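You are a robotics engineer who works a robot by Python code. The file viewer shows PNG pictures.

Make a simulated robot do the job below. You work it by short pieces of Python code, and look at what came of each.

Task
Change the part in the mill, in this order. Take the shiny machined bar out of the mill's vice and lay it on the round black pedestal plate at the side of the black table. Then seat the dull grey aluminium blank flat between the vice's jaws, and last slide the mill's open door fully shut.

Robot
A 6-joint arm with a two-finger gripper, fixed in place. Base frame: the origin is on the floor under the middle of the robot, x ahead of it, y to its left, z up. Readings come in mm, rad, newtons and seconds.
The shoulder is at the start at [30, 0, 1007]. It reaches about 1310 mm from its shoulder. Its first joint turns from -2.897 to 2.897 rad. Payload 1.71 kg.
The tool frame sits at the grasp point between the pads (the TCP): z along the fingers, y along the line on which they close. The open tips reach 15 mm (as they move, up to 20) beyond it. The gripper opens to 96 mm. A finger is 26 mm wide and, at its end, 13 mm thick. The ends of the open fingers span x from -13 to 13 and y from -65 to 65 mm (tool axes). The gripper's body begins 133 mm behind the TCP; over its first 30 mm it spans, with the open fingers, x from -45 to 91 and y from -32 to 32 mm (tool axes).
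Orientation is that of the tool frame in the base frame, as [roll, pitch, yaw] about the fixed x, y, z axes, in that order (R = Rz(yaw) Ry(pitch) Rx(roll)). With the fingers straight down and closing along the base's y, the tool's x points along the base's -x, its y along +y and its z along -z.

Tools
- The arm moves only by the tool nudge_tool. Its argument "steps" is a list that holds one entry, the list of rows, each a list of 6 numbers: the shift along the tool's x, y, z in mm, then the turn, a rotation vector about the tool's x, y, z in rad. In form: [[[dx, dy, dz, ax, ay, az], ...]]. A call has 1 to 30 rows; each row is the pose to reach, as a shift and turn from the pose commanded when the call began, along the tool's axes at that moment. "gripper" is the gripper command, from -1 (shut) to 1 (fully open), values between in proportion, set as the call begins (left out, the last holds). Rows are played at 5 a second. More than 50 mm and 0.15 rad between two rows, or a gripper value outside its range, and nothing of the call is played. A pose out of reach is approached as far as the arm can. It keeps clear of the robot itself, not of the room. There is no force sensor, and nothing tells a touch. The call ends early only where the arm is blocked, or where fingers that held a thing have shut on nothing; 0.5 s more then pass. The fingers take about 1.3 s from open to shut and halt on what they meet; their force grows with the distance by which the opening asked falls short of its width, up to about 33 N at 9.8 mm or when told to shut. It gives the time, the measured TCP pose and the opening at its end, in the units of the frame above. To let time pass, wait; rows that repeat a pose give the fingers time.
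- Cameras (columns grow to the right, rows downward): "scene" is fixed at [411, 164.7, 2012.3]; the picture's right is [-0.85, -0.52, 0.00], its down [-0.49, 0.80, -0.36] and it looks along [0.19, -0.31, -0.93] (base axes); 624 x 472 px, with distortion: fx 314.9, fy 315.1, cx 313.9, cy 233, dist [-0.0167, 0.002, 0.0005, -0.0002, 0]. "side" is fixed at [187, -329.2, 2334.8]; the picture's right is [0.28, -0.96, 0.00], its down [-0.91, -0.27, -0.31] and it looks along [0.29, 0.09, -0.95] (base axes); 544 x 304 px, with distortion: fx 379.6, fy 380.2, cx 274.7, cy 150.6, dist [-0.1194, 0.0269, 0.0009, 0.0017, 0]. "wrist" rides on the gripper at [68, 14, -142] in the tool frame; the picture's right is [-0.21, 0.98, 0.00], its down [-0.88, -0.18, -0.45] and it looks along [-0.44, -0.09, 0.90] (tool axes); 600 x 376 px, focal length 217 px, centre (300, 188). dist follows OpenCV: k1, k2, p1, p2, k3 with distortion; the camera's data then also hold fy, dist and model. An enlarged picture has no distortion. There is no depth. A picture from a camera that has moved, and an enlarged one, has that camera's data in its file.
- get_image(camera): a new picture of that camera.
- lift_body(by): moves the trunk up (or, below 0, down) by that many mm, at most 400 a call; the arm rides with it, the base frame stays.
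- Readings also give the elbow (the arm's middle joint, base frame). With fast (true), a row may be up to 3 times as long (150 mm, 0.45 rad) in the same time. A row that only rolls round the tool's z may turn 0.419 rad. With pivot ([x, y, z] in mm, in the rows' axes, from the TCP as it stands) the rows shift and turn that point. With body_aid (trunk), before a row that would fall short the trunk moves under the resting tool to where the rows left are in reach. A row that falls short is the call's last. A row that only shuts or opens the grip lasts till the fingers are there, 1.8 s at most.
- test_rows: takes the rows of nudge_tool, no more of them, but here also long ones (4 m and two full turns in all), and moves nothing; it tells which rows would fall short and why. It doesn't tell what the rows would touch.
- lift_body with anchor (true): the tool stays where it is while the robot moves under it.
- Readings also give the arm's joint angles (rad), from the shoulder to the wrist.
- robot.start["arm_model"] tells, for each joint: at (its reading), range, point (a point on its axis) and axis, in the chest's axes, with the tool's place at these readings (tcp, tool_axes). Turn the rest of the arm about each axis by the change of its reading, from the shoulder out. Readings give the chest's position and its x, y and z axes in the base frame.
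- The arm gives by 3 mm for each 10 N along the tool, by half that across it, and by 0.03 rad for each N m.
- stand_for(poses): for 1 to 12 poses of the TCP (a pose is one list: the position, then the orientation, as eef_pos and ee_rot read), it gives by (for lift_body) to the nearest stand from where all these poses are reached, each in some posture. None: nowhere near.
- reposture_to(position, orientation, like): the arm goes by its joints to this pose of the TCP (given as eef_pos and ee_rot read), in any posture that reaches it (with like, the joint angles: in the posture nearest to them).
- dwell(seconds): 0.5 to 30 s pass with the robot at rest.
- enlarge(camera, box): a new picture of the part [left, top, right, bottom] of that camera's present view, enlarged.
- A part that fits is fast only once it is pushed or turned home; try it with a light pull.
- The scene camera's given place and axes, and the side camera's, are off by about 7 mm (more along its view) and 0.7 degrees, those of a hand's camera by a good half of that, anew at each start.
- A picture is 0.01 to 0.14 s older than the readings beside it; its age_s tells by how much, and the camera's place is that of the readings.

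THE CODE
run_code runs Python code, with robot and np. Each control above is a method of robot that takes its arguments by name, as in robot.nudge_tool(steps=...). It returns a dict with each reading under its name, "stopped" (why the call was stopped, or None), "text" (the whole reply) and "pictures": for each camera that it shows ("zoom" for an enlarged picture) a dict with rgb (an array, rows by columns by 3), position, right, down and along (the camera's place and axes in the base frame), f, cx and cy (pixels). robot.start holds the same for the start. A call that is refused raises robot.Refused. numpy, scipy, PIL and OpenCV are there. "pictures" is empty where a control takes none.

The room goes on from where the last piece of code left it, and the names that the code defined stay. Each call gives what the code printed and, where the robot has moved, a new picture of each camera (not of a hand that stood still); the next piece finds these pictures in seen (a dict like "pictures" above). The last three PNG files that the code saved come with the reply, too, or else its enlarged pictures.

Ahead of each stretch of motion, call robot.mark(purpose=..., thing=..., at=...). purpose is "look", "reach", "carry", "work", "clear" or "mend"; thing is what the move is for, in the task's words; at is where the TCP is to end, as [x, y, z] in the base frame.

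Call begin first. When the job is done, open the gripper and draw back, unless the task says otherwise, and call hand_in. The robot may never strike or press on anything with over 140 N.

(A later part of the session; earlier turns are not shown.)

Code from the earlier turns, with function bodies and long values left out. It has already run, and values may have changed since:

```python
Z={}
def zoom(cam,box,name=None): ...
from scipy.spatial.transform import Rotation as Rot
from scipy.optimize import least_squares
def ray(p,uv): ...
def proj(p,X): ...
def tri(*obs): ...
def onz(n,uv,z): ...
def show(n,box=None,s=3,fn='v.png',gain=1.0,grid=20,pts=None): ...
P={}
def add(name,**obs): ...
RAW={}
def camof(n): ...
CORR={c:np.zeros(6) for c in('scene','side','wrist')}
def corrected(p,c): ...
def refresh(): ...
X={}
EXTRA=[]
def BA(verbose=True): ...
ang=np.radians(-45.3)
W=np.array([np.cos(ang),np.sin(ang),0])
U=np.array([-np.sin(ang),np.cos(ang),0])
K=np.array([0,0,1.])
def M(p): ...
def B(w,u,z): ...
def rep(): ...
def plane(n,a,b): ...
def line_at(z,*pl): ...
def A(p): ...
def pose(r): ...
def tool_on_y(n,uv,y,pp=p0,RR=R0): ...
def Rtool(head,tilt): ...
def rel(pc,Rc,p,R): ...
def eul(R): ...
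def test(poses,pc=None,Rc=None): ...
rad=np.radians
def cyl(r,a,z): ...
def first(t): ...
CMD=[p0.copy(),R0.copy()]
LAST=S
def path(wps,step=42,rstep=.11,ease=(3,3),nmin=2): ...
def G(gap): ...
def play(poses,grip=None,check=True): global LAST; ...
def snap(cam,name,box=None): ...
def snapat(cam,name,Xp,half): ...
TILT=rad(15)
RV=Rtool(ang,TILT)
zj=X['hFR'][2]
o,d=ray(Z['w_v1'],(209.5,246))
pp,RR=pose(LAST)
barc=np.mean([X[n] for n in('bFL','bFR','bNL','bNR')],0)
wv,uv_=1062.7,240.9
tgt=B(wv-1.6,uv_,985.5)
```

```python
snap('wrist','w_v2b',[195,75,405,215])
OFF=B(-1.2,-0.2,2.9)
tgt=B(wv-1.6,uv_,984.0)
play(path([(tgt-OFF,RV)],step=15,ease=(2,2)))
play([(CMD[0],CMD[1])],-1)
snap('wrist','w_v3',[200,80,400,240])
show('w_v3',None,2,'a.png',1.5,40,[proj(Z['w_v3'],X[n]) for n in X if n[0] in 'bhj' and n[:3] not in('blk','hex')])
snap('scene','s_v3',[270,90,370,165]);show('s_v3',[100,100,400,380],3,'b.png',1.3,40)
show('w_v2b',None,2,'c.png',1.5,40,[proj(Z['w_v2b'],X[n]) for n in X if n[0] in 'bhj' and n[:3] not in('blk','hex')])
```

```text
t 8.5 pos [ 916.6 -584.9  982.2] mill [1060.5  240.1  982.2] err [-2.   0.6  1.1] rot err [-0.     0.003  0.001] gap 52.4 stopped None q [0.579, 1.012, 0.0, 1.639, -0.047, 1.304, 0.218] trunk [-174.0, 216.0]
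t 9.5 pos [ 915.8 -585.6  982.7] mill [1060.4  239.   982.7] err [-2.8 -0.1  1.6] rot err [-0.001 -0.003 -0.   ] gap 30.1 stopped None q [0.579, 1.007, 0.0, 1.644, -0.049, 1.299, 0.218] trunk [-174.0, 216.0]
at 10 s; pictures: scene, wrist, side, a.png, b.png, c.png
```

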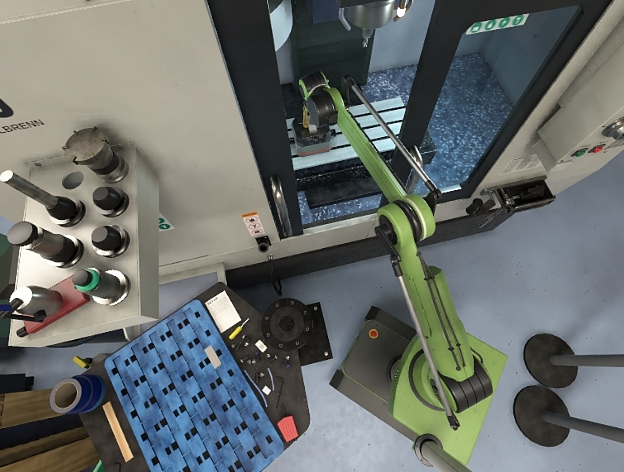

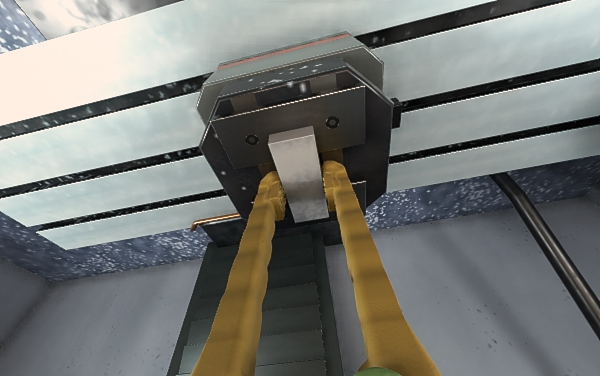

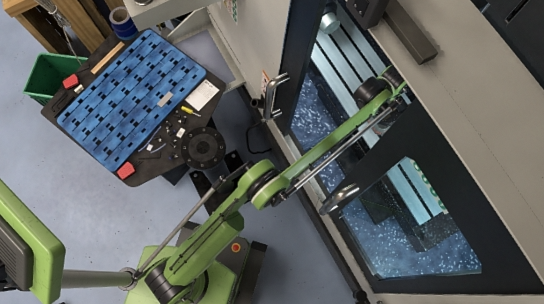

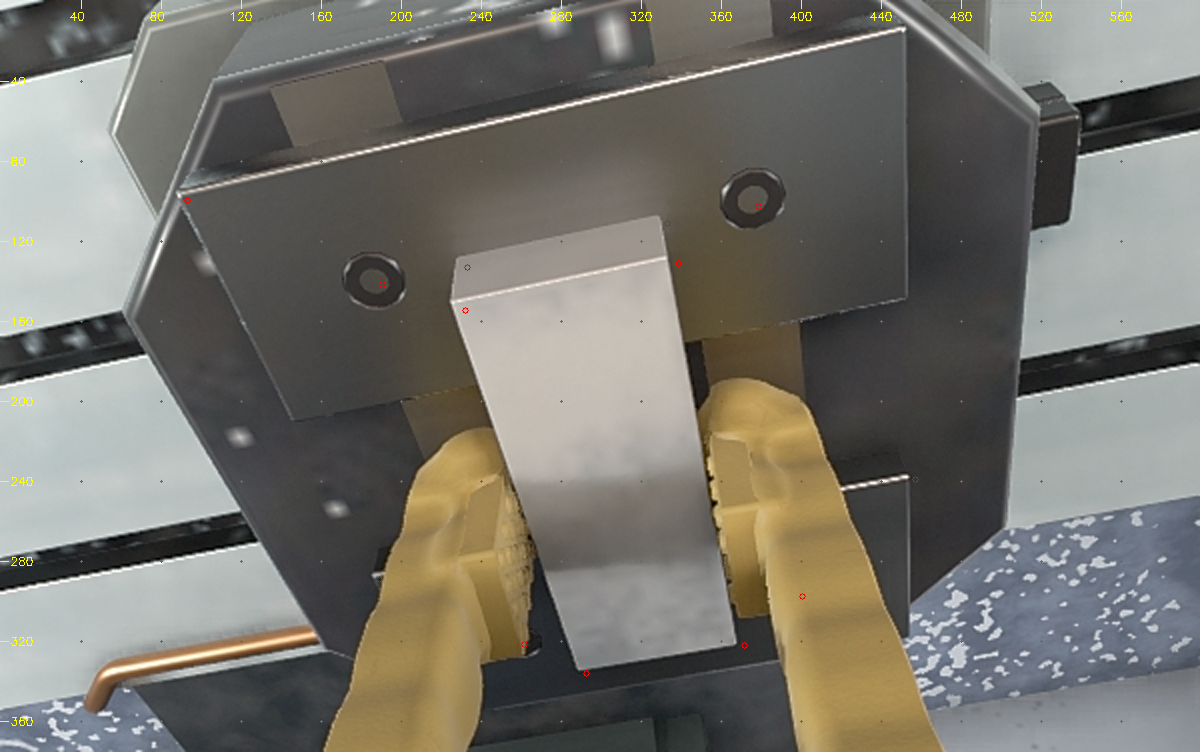

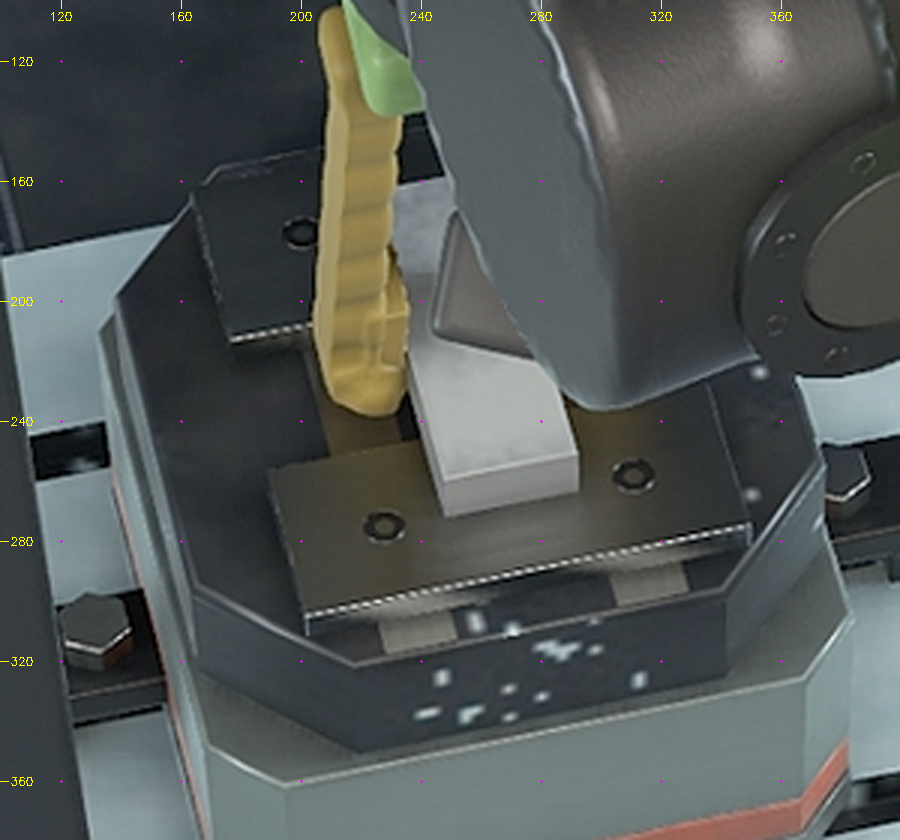

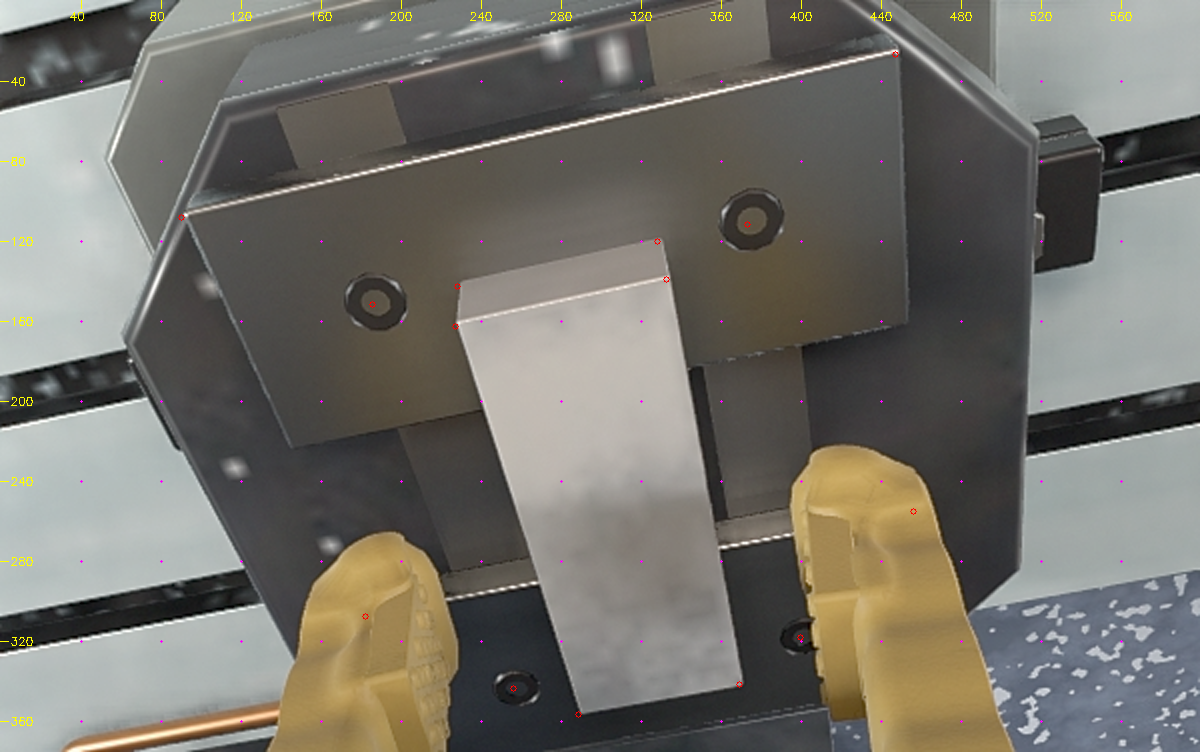

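```python
GRASP1=pose(LAST)
for n,uv in dict(hNR=(187,150),hNL=(375.3,109),hFR=(257.5,343),bNR=(227.7,161),bNL=(333,137.5),bFR=(290,356.5),bFL=(370,341),bNRlo=(229.5,140.5),bNLlo=(329.5,118),jNR=(91.5,107),jNL=(448.5,24.5)).items(): add(n,w_v2b=uv)
for n,uv in dict(hFR=(184.5,236),bFR=(230,254),bFL=(342.5,234)).items(): add(n,w_v2=uv)
HB=rad(-22.5);RB=Rtool(HB,TILT)
ped=X['ped'].copy()
wps=[(CMD[0]+B(-2,0,32),RV),(B(1010,234,1045),RV),(B(760,200,1040),RV),(cyl(650,-26,1010),Rtool(rad(-40),rad(11))),(cyl(615,-15,970),Rtool(rad(-33),rad(8))),(cyl(605,-3,915),Rtool(rad(-27),rad(10))),(ped+[0,-25,100],Rtool(HB,rad(14))),(ped+[-2,0,55],RB)]
pl=path(wps);print(len(pl))
robot.mark(purpose='carry',thing='shiny machined bar',at=list(map(float,ped+[-2,0,19])))
play(pl)
snap('wrist','w_p1');show('w_p1',[150,40,450,300],4,'a.png',1.5,20,[proj(Z['w_p1'],X[n]) for n in X if n[:2] in('pb','pe')])
snap('scene','s_v4',[265,95,365,170]);show('s_v4',[130,80,430,360],3,'b.png',1.5,40)
snapat('wrist','w_b1',X['blk1'],50);show('w_b1',None,2,'c.png',1.2,40,[proj(Z['w_b1'],X[n]) for n in X if n[:2] in('bl','rc')])
```

```text
25
t 15.2 pos [590.1 121.3 808.6] mill [328.9 504.8 808.6] err [-1.4 -1.   1.2] rot err [0.001 0.001 0.002] gap 30.1 stopped None q [-0.295, 0.393, 0.0, 2.658, -0.175, 1.356, 0.709] trunk [-174.0, 216.0]
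at 15 s; pictures: scene, wrist, side, a.png, b.png, c.png
```

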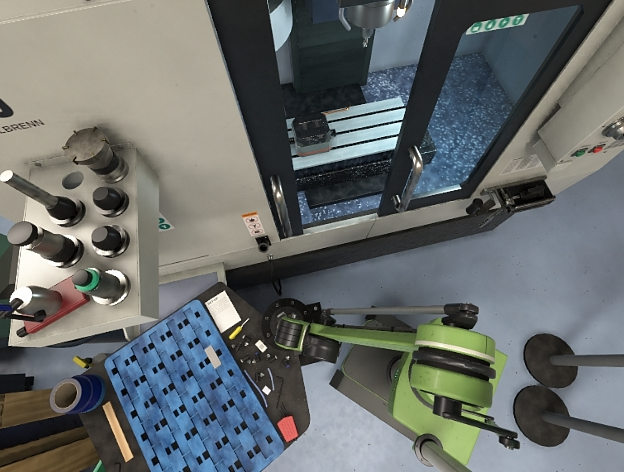

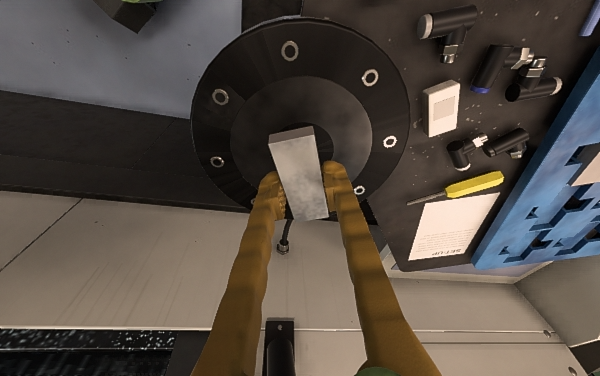

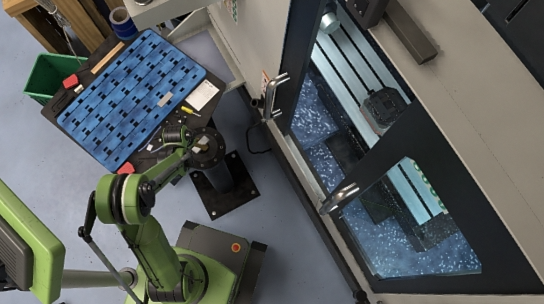

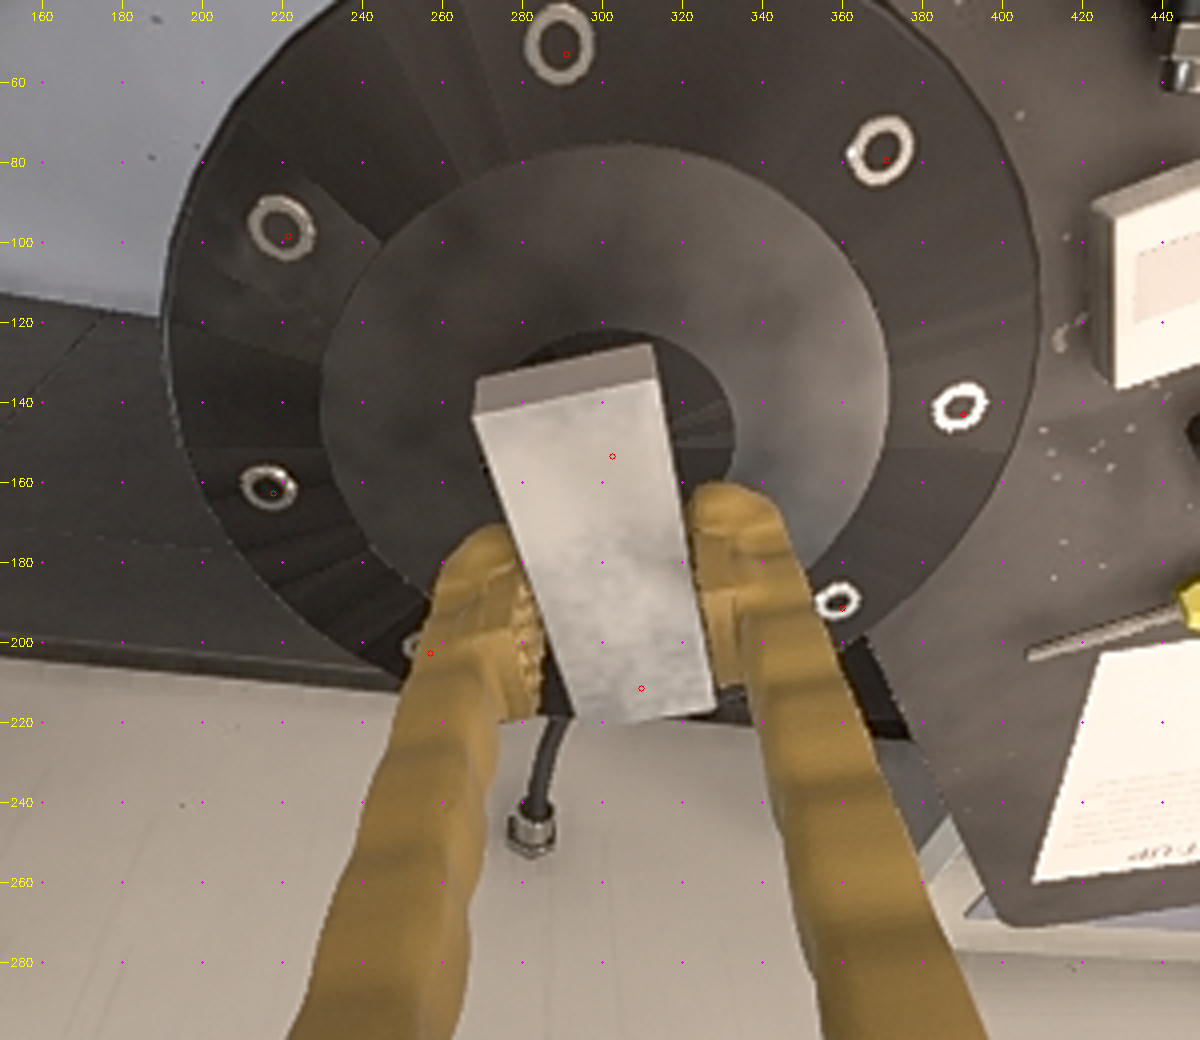

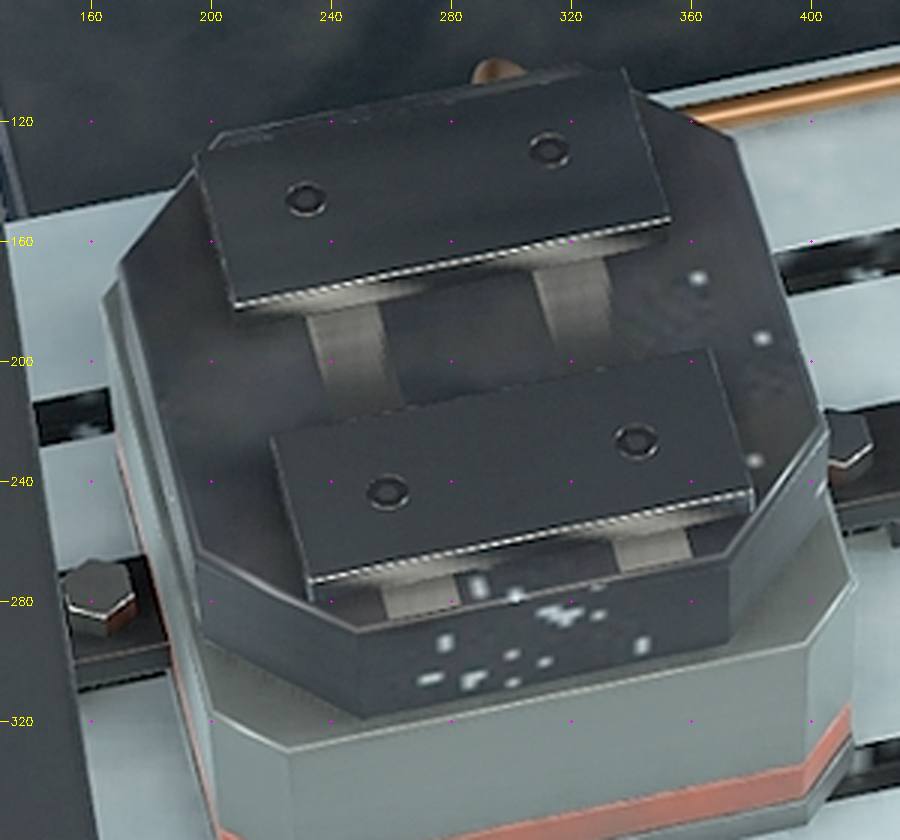

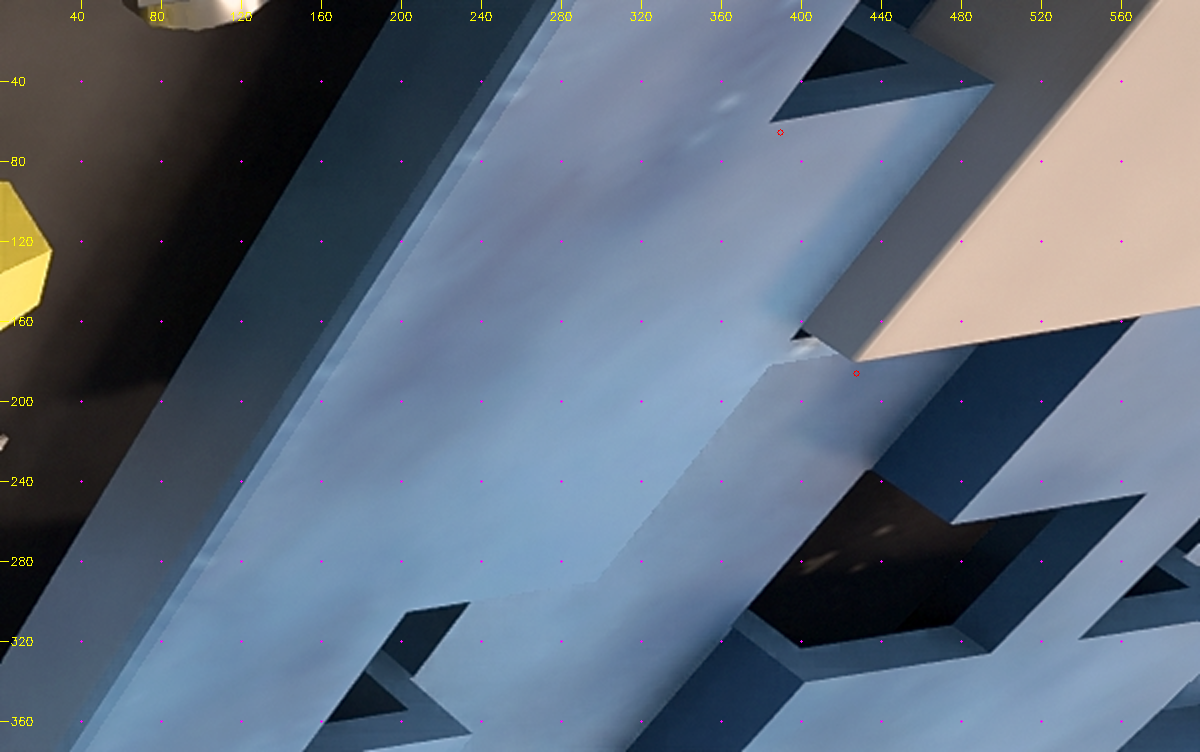

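```python
for uv in[(289.3,50.3),(369.7,77),(389.5,141.2),(358.8,189.7),(216.8,161.2),(219.8,96.4)]:
    n=min((k for k in X if k[:2]=='pb'),key=lambda k:np.linalg.norm(proj(Z['w_p1'],X[k])-uv));add(n,w_p1=uv)
add('blk1',w_b1=(426,180.5));add('rc1',w_b1=(384,61));add('sdtip',w_p1=(406.5,203.5))
snap('side','d_v4',[340,82,430,132])
for n,uv in dict(hFL=(231.5,146),hFR=(312.7,129.3),hNL=(258.7,243.7),hNR=(341.7,226.5)).items(): add(n,s_v4=uv)
PC={}
def pkey(k): return tuple(np.round(RAW[k]['position'],0)) if camof(k)=='wrist' else None
def refresh():
    for n in Z:
        if n not in RAW: RAW[n]=Z[n]
        Z[n]=corrected(RAW[n],CORR[camof(n)]+PC.get(pkey(n),0))
def BA2():
    refresh()
    names=[n for n in P if len(P[n])>1];cams=['scene','side','wrist']
    used=sorted({k for n in names for k in P[n]});pk=sorted({pkey(k) for k in used if pkey(k)});kk={k:pkey(k) for k in used}
    x0=np.concatenate([CORR[c] for c in cams]+[PC.get(k,np.zeros(6)) for k in pk]+[tri(*P[n].items())[0] for n in names]);o=18+6*len(pk)
    light={k:{a:b for a,b in RAW[k].items() if a!='rgb'} for k in used}
    def f(x):
        C={c:x[6*i:6*i+6] for i,c in enumerate(cams)};D={c:x[18+6*i:24+6*i] for i,c in enumerate(pk)}
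        Q={k:corrected(light[k],C[camof(k)]+D.get(kk[k],0)) for k in used};r=[]
        for c in cams: r+=list(C[c]/((.55 if c=='wrist' else 1)*np.array([5,5,8,.008,.008,.008])))
        for c in pk: r+=list(D[c]/np.array([.6,.6,.6,.002,.002,.002]))
        XX={}
        for i,n in enumerate(names):
            p=x[o+3*i:o+3+3*i];XX[n]=p
            for k,uv in P[n].items(): r+=list((proj(Q[k],p)-uv)/.5)
        for g in EXTRA: r+=list(g(XX))
        return np.array(r)
    s=least_squares(f,x0,loss='soft_l1',f_scale=2,x_scale='jac',max_nfev=25)
    for i,c in enumerate(cams): CORR[c]=s.x[6*i:6*i+6]; print(c,CORR[c][:3],np.degrees(CORR[c][3:]))
    for i,c in enumerate(pk): PC[c]=s.x[18+6*i:24+6*i];print(np.array(c),PC[c])
    for i,n in enumerate(names): X[n]=s.x[o+3*i:o+3+3*i]
    refresh()
EXTRA.append(lambda X:[(X['blk%d'%i][2]-X['blk1'][2])/.2 for i in(2,3,4)]+[(X['rc%d'%i][2]-X['rc1'][2])/.2 for i in range(2,7)])
BA2()
for n in X:
    if n[:2] in('bl','pe','pb','bF','bN','hF','hN','jN','jF','rc'): print(n,X[n].round(1),M(X[n]),[round(float(np.linalg.norm(proj(Z[k],X[n])-uv)),1) for k,uv in P[n].items()])
zj=X['hFR'][2]
print('near inner',M(onz('w_v2b',(145.5,223),zj)),M(onz('w_v2b',(453.5,160.5),zj)))
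for uv in[(145,173),(375,129)]: print('far inner',M(onz('w_v2',uv,zj-.6)))
for uv in[(145,154),(375,111),(193,145),(328,119.5)]:
    o,d=ray(Z['w_v2'],uv);print('jaw bottom',M(o+d*(M(X['jFNR'])[0]-.3-o@W)/(d@W)))
show('d_v4',[140,20,440,300],3,'a.png',1.5,40)
```

```text
scene [-5.692 -6.13   7.559] [ 0.524 -1.098 -0.071]
side [-1.794  0.109 -0.411] [-0.324  0.032  0.043]
wrist [-0.188 -5.755 -0.393] [-0.228 -0.396 -0.477]
[ 395.  106. 1425.] [-0.208 -0.248 -0.246  0.001 -0.001 -0.   ]
[501. 175. 929.] [ 0.264  0.221  0.067 -0.001  0.    -0.002]
[ 766. -433. 1193.] [-0.126 -0.342 -0.01  -0.001  0.001  0.   ]
[ 852. -498. 1127.] [ 0.063  0.166  0.178 -0.    -0.001  0.   ]
hFL [ 969.2 -594.5  962.7] [1104.3  270.7  962.7] [0.2, 0.1, 0.4, 0.0, 0.1]
hFR [ 929.7 -634.4  962.7] [1104.9  214.6  962.7] [0.4, 0.4, 0.6, 0.3, 0.3, 0.0, 0.5]
hNL [ 910.4 -535.7  962.8] [1021.2  270.3  962.8] [0.2, 0.2, 0.3, 0.2, 0.2]
hNR [ 870.8 -575.6  962.7] [1021.7  214.2  962.7] [0.2, 0.2, 0.1, 0.2, 0.2, 0.3]
bFL [ 958.1 -601.9  975. ] [1101.8  257.7  975. ] [0.2, 0.2, 0.3, 0.5, 0.7, 0.6]
bFR [ 937.2 -623.4  974.9] [1102.3  227.7  974.9] [0.4, 0.6, 0.4, 0.4, 0.4, 0.3]
bNR [ 880.3 -566.4  974.7] [1021.8  227.3  974.7] [0.3, 0.4, 0.4, 0.3, 0.3]
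bNL [ 901.2 -545.   974.7] [1021.3  257.2  974.7] [0.4, 0.1, 0.6, 0.8, 0.6]
bNRlo [ 880.  -566.3  962.7] [1021.5  227.2  962.7] [0.5, 0.8, 0.1, 0.3, 0.3]
bNLlo [ 900.9 -544.9  962.9] [1021.   257.1  962.9] [0.4, 0.1, 0.1, 0.3, 0.2]
jNL [ 913.3 -507.6  961.2] [1003.2  292.1  961.2] [0.5, 0.9, 0.7, 0.2, 0.0]
jNR [ 842.6 -578.5  961.5] [1003.9  192.   961.5] [0.2, 0.5, 0.4, 0.2, 0.1]
jFNL [ 968.  -561.8  961.3] [1080.2  292.9  961.3] [0.2, 0.2, 0.3]
jFNR [ 897.2 -633.   961.8] [1081.1  192.5  961.8] [0.1, 0.5, 0.0, 0.2]
ped [591.9 123.3 750.2] [328.7 507.4 750.2] [0.2, 1.0, 0.8]
blk1 [790.9 339.8 759.8] [314.7 801.2 759.8] [0.4, 0.3, 0.1]
blk2 [802.4 367.3 759.8] [303.3 828.7 759.8] [0.3, 0.1, 0.2]
blk3 [727.3 397.9 759.8] [228.7 796.9 759.8] [0.1, 0.2, 0.2]
blk4 [716.2 370.5 759.8] [240.4 769.6 759.8] [0.4, 0.2, 0.5]
pb7 [665.1  85.3 748.6] [407.2 532.7 748.6] [0.2, 0.1, 0.2]
pb0 [670.9 147.8 748.6] [366.8 580.8 748.6] [0.1, 0.1, 0.1, 0.5]
pb1 [630.7 196.  748.6] [304.4 586.2 748.6] [0.2, 0.4, 0.3, 0.2]
pb2 [568.2 201.7 748.6] [256.3 545.8 748.6] [0.1, 0.1, 0.3, 0.2]
pb3 [519.9 161.6 748.6] [250.8 483.3 748.6] [0.1, 0.2, 0.2, 0.2]
pb6 [617.1  44.9 748.6] [402.1 470.2 748.6] [0.1, 0.1]
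pb5 [554.3  50.8 748.6] [353.8 429.7 748.6] [0.1, 0.2, 0.3]
pb4 [514.3  99.  748.7] [291.4 435.2 748.7] [0.1, 0.0, 0.1]
rc1 [757.9 333.7 755.4] [295.9 773.5 755.4] [0.5, 0.5, 0.2]
rc2 [736.1 342.6 755.4] [274.2 764.2 755.4] [0.3, 0.4]
rc3 [782.9 395.6 755.3] [269.4 834.7 755.3] [0.4, 0.1, 0.6]
rc4 [761.  404.4 755.3] [247.8 825.3 755.3] [0.3, 0.3, 0.7]
rc5 [785.8 403.7 755.4] [265.8 842.5 755.4] [0.4, 0.3, 0.7]
rc6 [764.2 412.4 755.4] [244.4 833.3 755.4] [0.3, 0.4, 0.5]
near inner [1043.   193.   962.7] [1042.6  292.   962.7]
far inner [1080.6  210.2  962.1]
far inner [1079.9  270.3  962.1]
jaw bottom [1080.8  209.7  953.8]
jaw bottom [1080.8  271.6  953.6]
jaw bottom [1080.8  222.9  953.8]
jaw bottom [1080.8  259.2  953.6]
at 15 s; pictures: a.png
```

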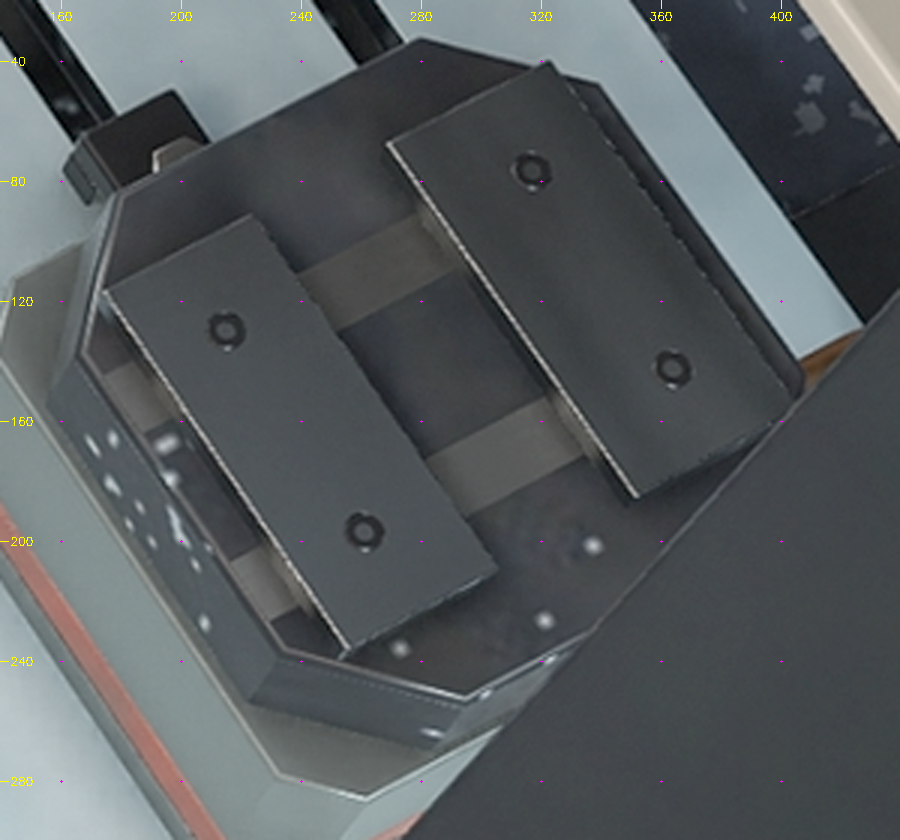

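```python
ped=X['ped'].copy()
tgt=np.array([CMD[0][0],CMD[0][1],768.6])
robot.mark(purpose='carry',thing='shiny machined bar',at=list(map(float,tgt)))
play(path([(tgt,RB)],step=18,ease=(1.5,4)))
snap('wrist','w_p2',[200,80,400,240]);show('w_p2',None,2,'a.png',1.5,40)
HV=ang+np.pi/2+rad(.35)
def Rv2(lean): return Rot.from_rotvec(-U*rad(lean)).as_matrix()@Rtool(HV,0)
print(M(Rv2(5)[:,2]*100))
for lift in(216,180):
  for lean in(0,2,4,6):
    dz=lift*K
    ps=[(cyl(640,0,1000)-dz,Rtool(0,0)),(B(720,200,1020)-dz,Rv2(lean)),(B(1000,235,1000)-dz,Rv2(lean))]+[(B(w,242,992)-dz,Rv2(lean)) for w in(1050,1062,1072,1082,1092,1102)]
    print(lift,lean,test(ps,*CMD)[:110])
```

```text
t 16.4 pos [590.4 121.  772.8] mill [329.3 504.8 772.8] err [-1.1 -1.3  4.2] rot err [0.001 0.001 0.002] gap 30.1 stopped None q [-0.293, 0.478, 0.0, 2.749, -0.175, 1.354, 0.709] trunk [-174.0, 216.0]
[  8.7  -0.  -99.6]
216 0 would fall short: row 5, 6, 7, 8, 9 (row 5: joint 2 at its end (1 is at the shoulder); short by 5.0 mm and 0.0
216 2 would fall short: row 6, 7, 8, 9 (row 6: joint 2 at its end (1 is at the shoulder); short by 6.0 mm and 0.0 ra
216 4 would fall short: row 7, 8, 9 (row 7: joint 2 at its end (1 is at the shoulder); short by 8.0 mm and 0.0 rad; 
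216 6 would fall short: row 8, 9 (row 8: joint 2 at its end (1 is at the shoulder); short by 10.0 mm and 0.0 rad; no
180 0 would fall short: row 5, 6, 7, 8, 9 (row 5: joint 2 at its end (1 is at the shoulder); short by 4.0 mm and 0.0
180 2 would fall short: row 6, 7, 8, 9 (row 6: joint 2 at its end (1 is at the shoulder); short by 5.0 mm and 0.0 ra
180 4 would fall short: row 7, 8, 9 (row 7: joint 2 at its end (1 is at the shoulder); short by 7.0 mm and 0.0 rad; 
180 6 would fall short: row 8, 9 (row 8: joint 2 at its end (1 is at the shoulder); short by 8.0 mm and 0.0 rad; no
at 16 s; pictures: scene, wrist, side, a.png
```

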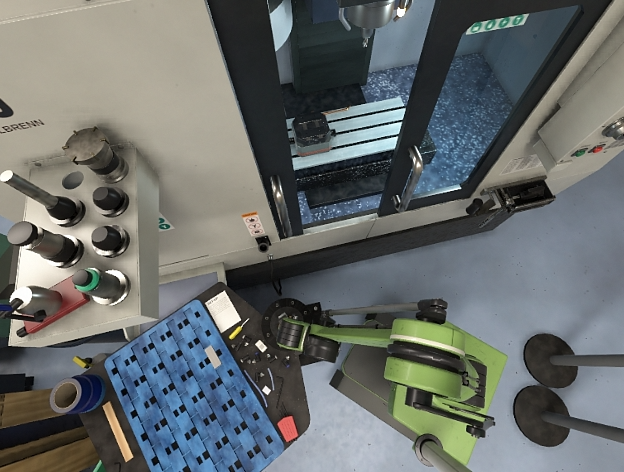

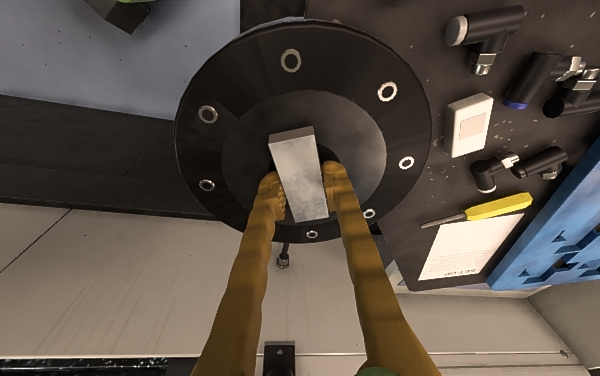

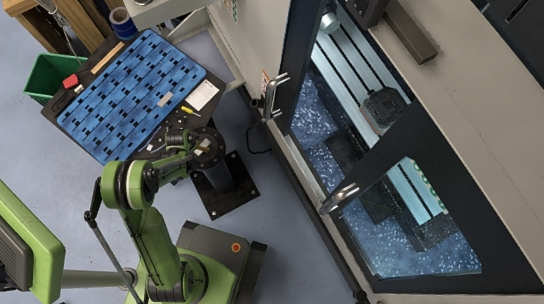

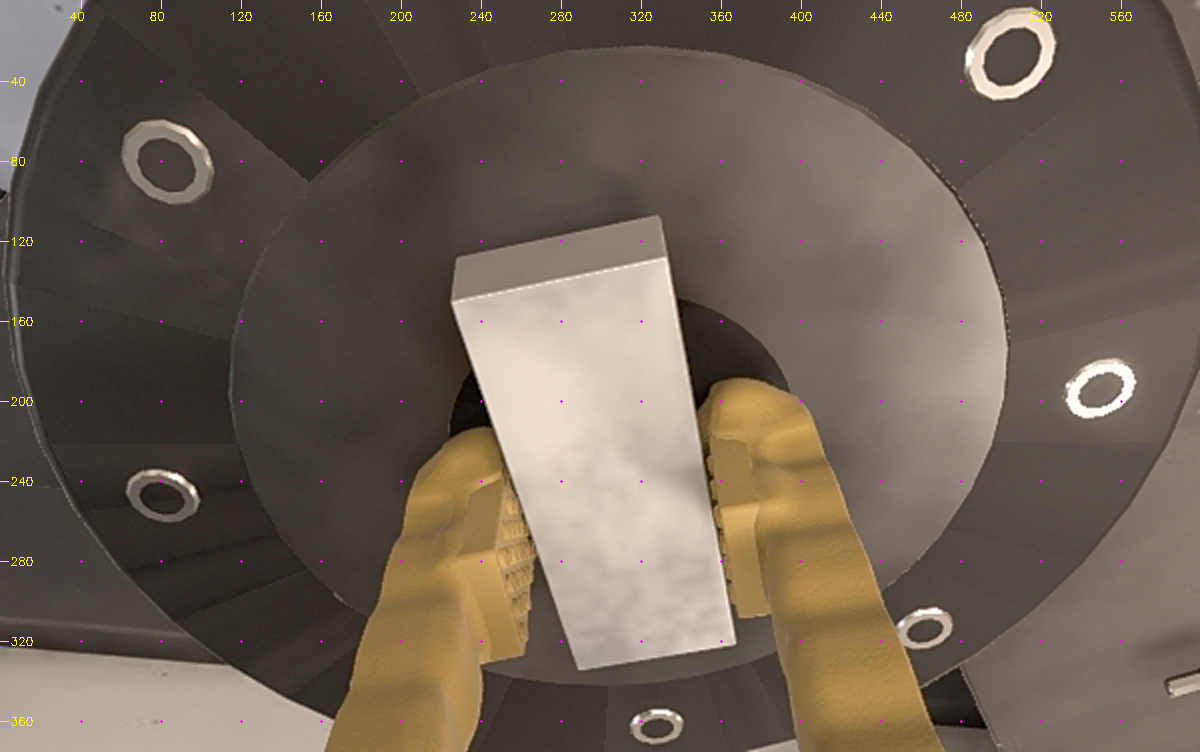

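```python
for uv in[(83,80),(504.5,26.5),(549.7,193.5),(461.7,313.3),(327.7,362.3),(80.7,247.2)]:
    n=min((k for k in X if k[:2]=='pb'),key=lambda k:np.linalg.norm(proj(Z['w_p2'],X[k])-uv));print(n,proj(Z['w_p2'],X[n])-uv);add(n,w_p2=uv)
for n,uv in dict(hNR=(186,139.7),hNL=(375.5,98.3),jNR=(88,95),jNL=(452,13.5),jFNL=(454,236.7),jFNR=(185,287.3)).items(): add(n,w_v3=uv)
BA2()
def fitbox(n,uvs,R_init,p_init,dims=(80,30,12)):
    L,Wd,H=dims
    C={'NR':(-L/2,-Wd/2,0),'NL':(-L/2,Wd/2,0),'FR':(L/2,-Wd/2,0),'FL':(L/2,Wd/2,0),'NRlo':(-L/2,-Wd/2,-H),'NLlo':(-L/2,Wd/2,-H)}
    def f(x):
        R=Rot.from_rotvec(x[3:]).as_matrix()@R_init
        return np.concatenate([proj(Z[n],x[:3]+R@np.array(C[k]))-uv for k,uv in uvs.items()])
    s=least_squares(f,np.r_[p_init,0,0,0],x_scale='jac');R=Rot.from_rotvec(s.x[3:]).as_matrix()@R_init
    print('top centre',s.x[:3].round(1),M(s.x[:3]),'rpy deg',Rot.from_matrix(R).as_euler('xyz',degrees=True),'res',np.abs(s.fun).max().round(2));return s.x[:3],R
Rz=lambda a:Rot.from_euler('z',a).as_matrix()
uvs=dict(NR=(224.7,150.3),NL=(333,127.7),FR=(288.7,334.5),FL=(367.3,321.3),NRlo=(227.3,128.5),NLlo=(329.3,106.7))
fitbox('w_p2',uvs,Rz(HB),ped+12*K);fitbox('w_v3',uvs,Rz(ang),barc)
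for n in('ped','pb0','hNR','hFR','bNR','blk1','blk2','blk3','blk4','rc1','rc2','rc3','rc4'): print(n,X[n].round(1),M(X[n]))
for z in(749,750,751,752,753): 
    q=np.array([onz('w_p2',uv,z) for uv in[(114,195),(503,175),(322,22.5),(290,341.5)]]);c=np.mean([X['pb%d'%i] for i in range(8)],0);print(z,np.linalg.norm((q-c)[:,:2],axis=1))
for lift in(0,60,100,140,160):
  for lean in(3,5):
    dz=lift*K
    ps=[(cyl(640,0,1000)-dz,Rtool(0,0)),(B(720,200,1020)-dz,Rv2(lean)),(B(1000,235,1000)-dz,Rv2(lean))]+[(B(w,242,992)-dz,Rv2(lean)) for w in(1050,1062,1072,1082,1092,1102)]
    print(lift,lean,test(ps,*CMD)[:120])
```

```text
pb4 [ 0.259 -1.483]
pb2 [-2.026 -1.111]
pb1 [-2.179 -1.473]
pb0 [-1.22  -1.129]
pb7 [-0.499 -1.592]
pb5 [-0.016 -2.743]
scene [-5.053 -6.52   8.594] [ 0.505 -1.095 -0.016]
side [-1.678  0.987  0.587] [-0.315  0.034  0.101]
wrist [-0.901 -5.966  0.004] [-0.239 -0.386 -0.414]
[ 395.  106. 1425.] [-0.177 -0.208 -0.296  0.001 -0.001 -0.   ]
[501. 174. 894.] [-0.178 -0.236  0.307 -0.    -0.     0.001]
[501. 175. 929.] [ 0.341  0.476 -0.161 -0.001  0.    -0.002]
[ 766. -433. 1193.] [-0.352 -0.504 -0.125 -0.    -0.     0.   ]
[ 852. -498. 1127.] [-0.274  0.004 -0.062  0.    -0.002  0.   ]
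[ 854. -502. 1102.] [ 0.671  0.27   0.35  -0.001  0.002 -0.001]
top centre [589.4 122.1 766.1] [327.7 504.8 766.1] rpy deg [  0.039   0.011 -22.443] res 0.59
top centre [ 917.2 -584.   975.3] [1060.2  241.2  975.3] rpy deg [  0.108  -0.183 -45.014] res 0.58
ped [591.7 122.8 750.4] [328.9 506.9 750.4]
pb0 [670.5 147.2 748.9] [367.  580.1 748.9]
hNR [ 869.8 -576.   962.3] [1021.2  213.1  962.3]
hFR [ 928.5 -634.7  962.3] [1104.3  213.5  962.3]
bNR [ 879.2 -566.7  974.4] [1021.3  226.3  974.4]
blk1 [790.6 338.9 760.1] [315.2 800.4 760.1]
blk2 [802.2 366.4 760.1] [303.8 827.9 760.1]
blk3 [727.2 397.1 760.1] [229.3 796.2 760.1]
blk4 [716.  369.6 760.1] [240.9 769.  760.1]
rc1 [757.7 332.9 755.7] [296.3 772.7 755.7]
rc2 [735.9 341.8 755.7] [274.7 763.5 755.7]
rc3 [782.7 394.7 755.7] [270.  834.  755.7]
rc4 [760.8 403.5 755.7] [248.4 824.6 755.7]
749 [65.87  65.527 65.648 65.923]
750 [65.624 65.197 65.951 64.695]
751 [65.386 64.877 66.254 63.469]
752 [65.156 64.566 66.557 62.243]
753 [64.936 64.264 66.86  61.017]
0 3 would fall short: row 4, 5, 6, 7, 8, 9 (row 4: the arm is stretched; short by 8.0 mm and 0.0 rad; no clear posture reach
0 5 would fall short: row 5, 6, 7, 8, 9 (row 5: the arm is stretched; short by 11.0 mm and 0.0 rad; no clear posture reaches
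60 3 would fall short: row 5, 6, 7, 8, 9 (row 5: the arm is stretched; short by 6.0 mm and 0.0 rad; no clear posture reaches 
60 5 would fall short: row 6, 7, 8, 9 (row 6: the arm is stretched; short by 8.0 mm and 0.0 rad; no clear posture reaches the
100 3 would fall short: row 6, 7, 8, 9 (row 6: the arm is stretched; short by 9.0 mm and 0.0 rad; no clear posture reaches the
100 5 would fall short: row 7, 8, 9 (row 7: the arm is stretched; short by 11.0 mm and 0.0 rad; no clear posture reaches the l
140 3 would fall short: row 7, 8, 9 (row 7: joint 2 at its end (1 is at the shoulder); short by 13.0 mm and 0.0 rad; no clear 
140 5 would fall short: row 7, 8, 9 (row 7: joint 2 at its end (1 is at the shoulder); short by 5.0 mm and 0.0 rad; no clear p
160 3 would fall short: row 7, 8, 9 (row 7: joint 2 at its end (1 is at the shoulder); short by 12.0 mm and 0.0 rad; no clear 
160 5 would fall short: row 8, 9 (row 8: joint 2 at its end (1 is at the shoulder); short by 12.0 mm and 0.0 rad; no clear pos
at 16 s; pictures: scene, wrist, side
```

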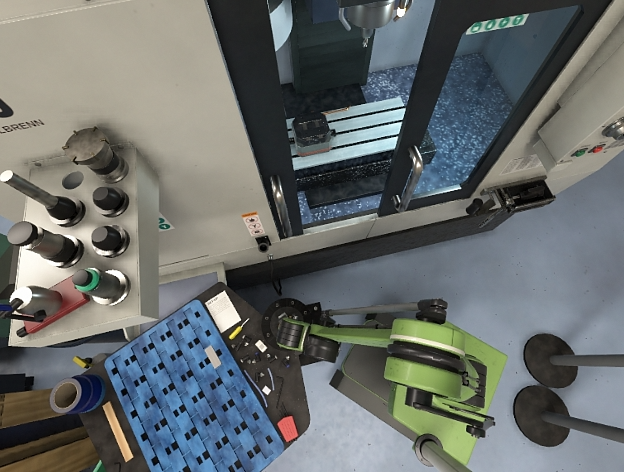

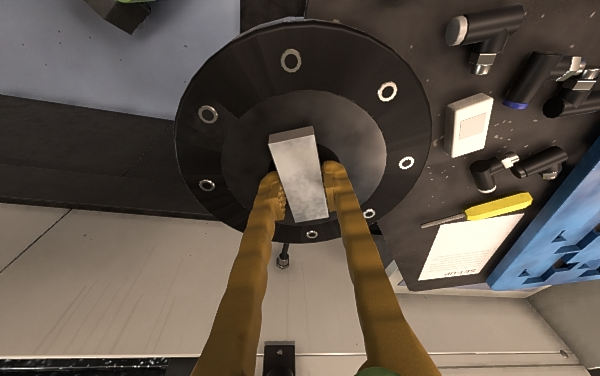

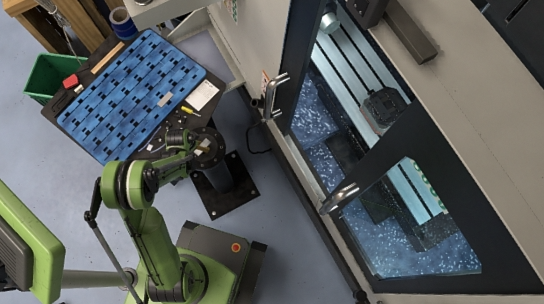

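```python
play([(CMD[0]-3*K,RB)])
print(LAST['text'])
```

```text
t 16.7 pos [590.4 121.  772.6] mill [329.3 504.8 772.6] err [-1.1 -1.3  7. ] rot err [ 0.001 -0.001  0.002] gap 30.1 stopped None q [-0.293, 0.48, 0.0, 2.751, -0.176, 1.354, 0.709] trunk [-174.0, 216.0]
clock: 16.7
eef_pos: [590.4, 121.0, 772.6]
ee_rot: [-3.141, 0.263, 2.747]
finger_gap: 30.1
joint angles: [-0.293, 0.48, 0.0, 2.751, -0.176, 1.354, 0.709]
elbow: [249.4, 67.9, 1448.0]
joints allow a turn about the tool's z of: [2.269, -3.665]
trunk travel left (down, up): [-174.0, 216.0]
chest position: [15.6, -1.7, 1005.8]
chest axes: [[0.9999, -0.0001, -0.0152], [0.0001, 1.0, 0.0001], [0.0152, -0.0001, 0.9999]]
at 17 s; pictures: scene, wrist, side
```

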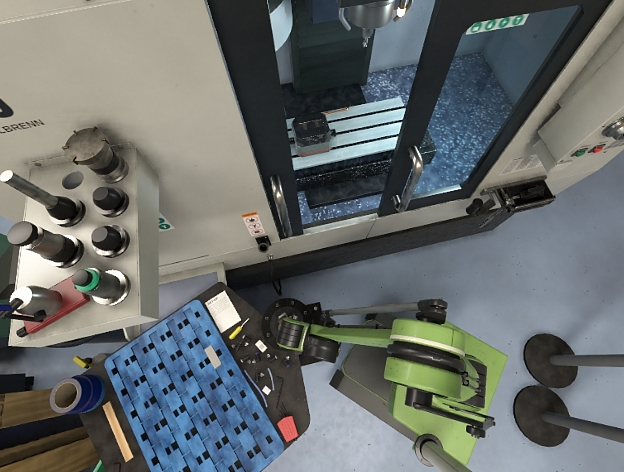

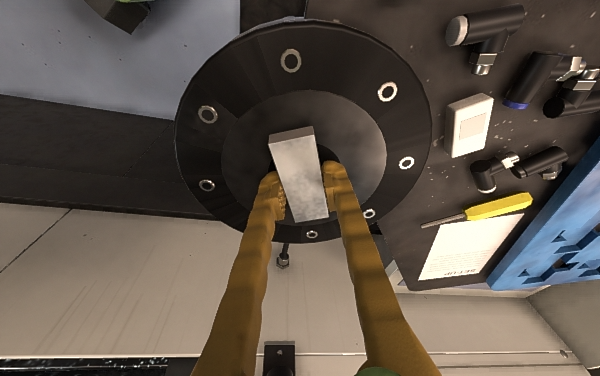

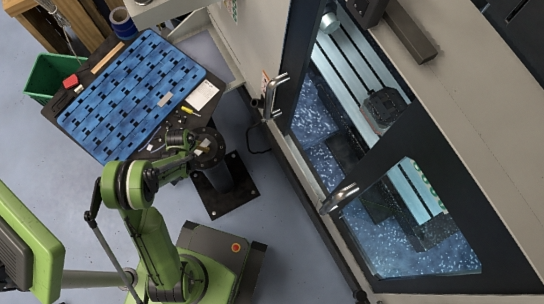

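```python
robot.mark(purpose='clear',thing='shiny machined bar',at=list(map(float,CMD[0]+5*K)))
play([(CMD[0]+5*K,RB)]*2,G(41))
snap('wrist','w_p3',[200,80,400,240]);show('w_p3',[160,80,460,360],4,'a.png',1.5,20)
snapat('side','d_p3',ped,45);show('d_p3',[150,40,400,260],4,'b.png',1.5,20)
```

```text
t 18.3 pos [591.4 122.7 772.3] mill [328.8 506.7 772.3] err [-0.1  0.4  1.7] rot err [0.001 0.001 0.002] gap 40.5 stopped None q [-0.297, 0.48, 0.0, 2.749, -0.175, 1.354, 0.71] trunk [-174.0, 216.0]
at 18 s; pictures: scene, wrist, side, a.png, b.png
```

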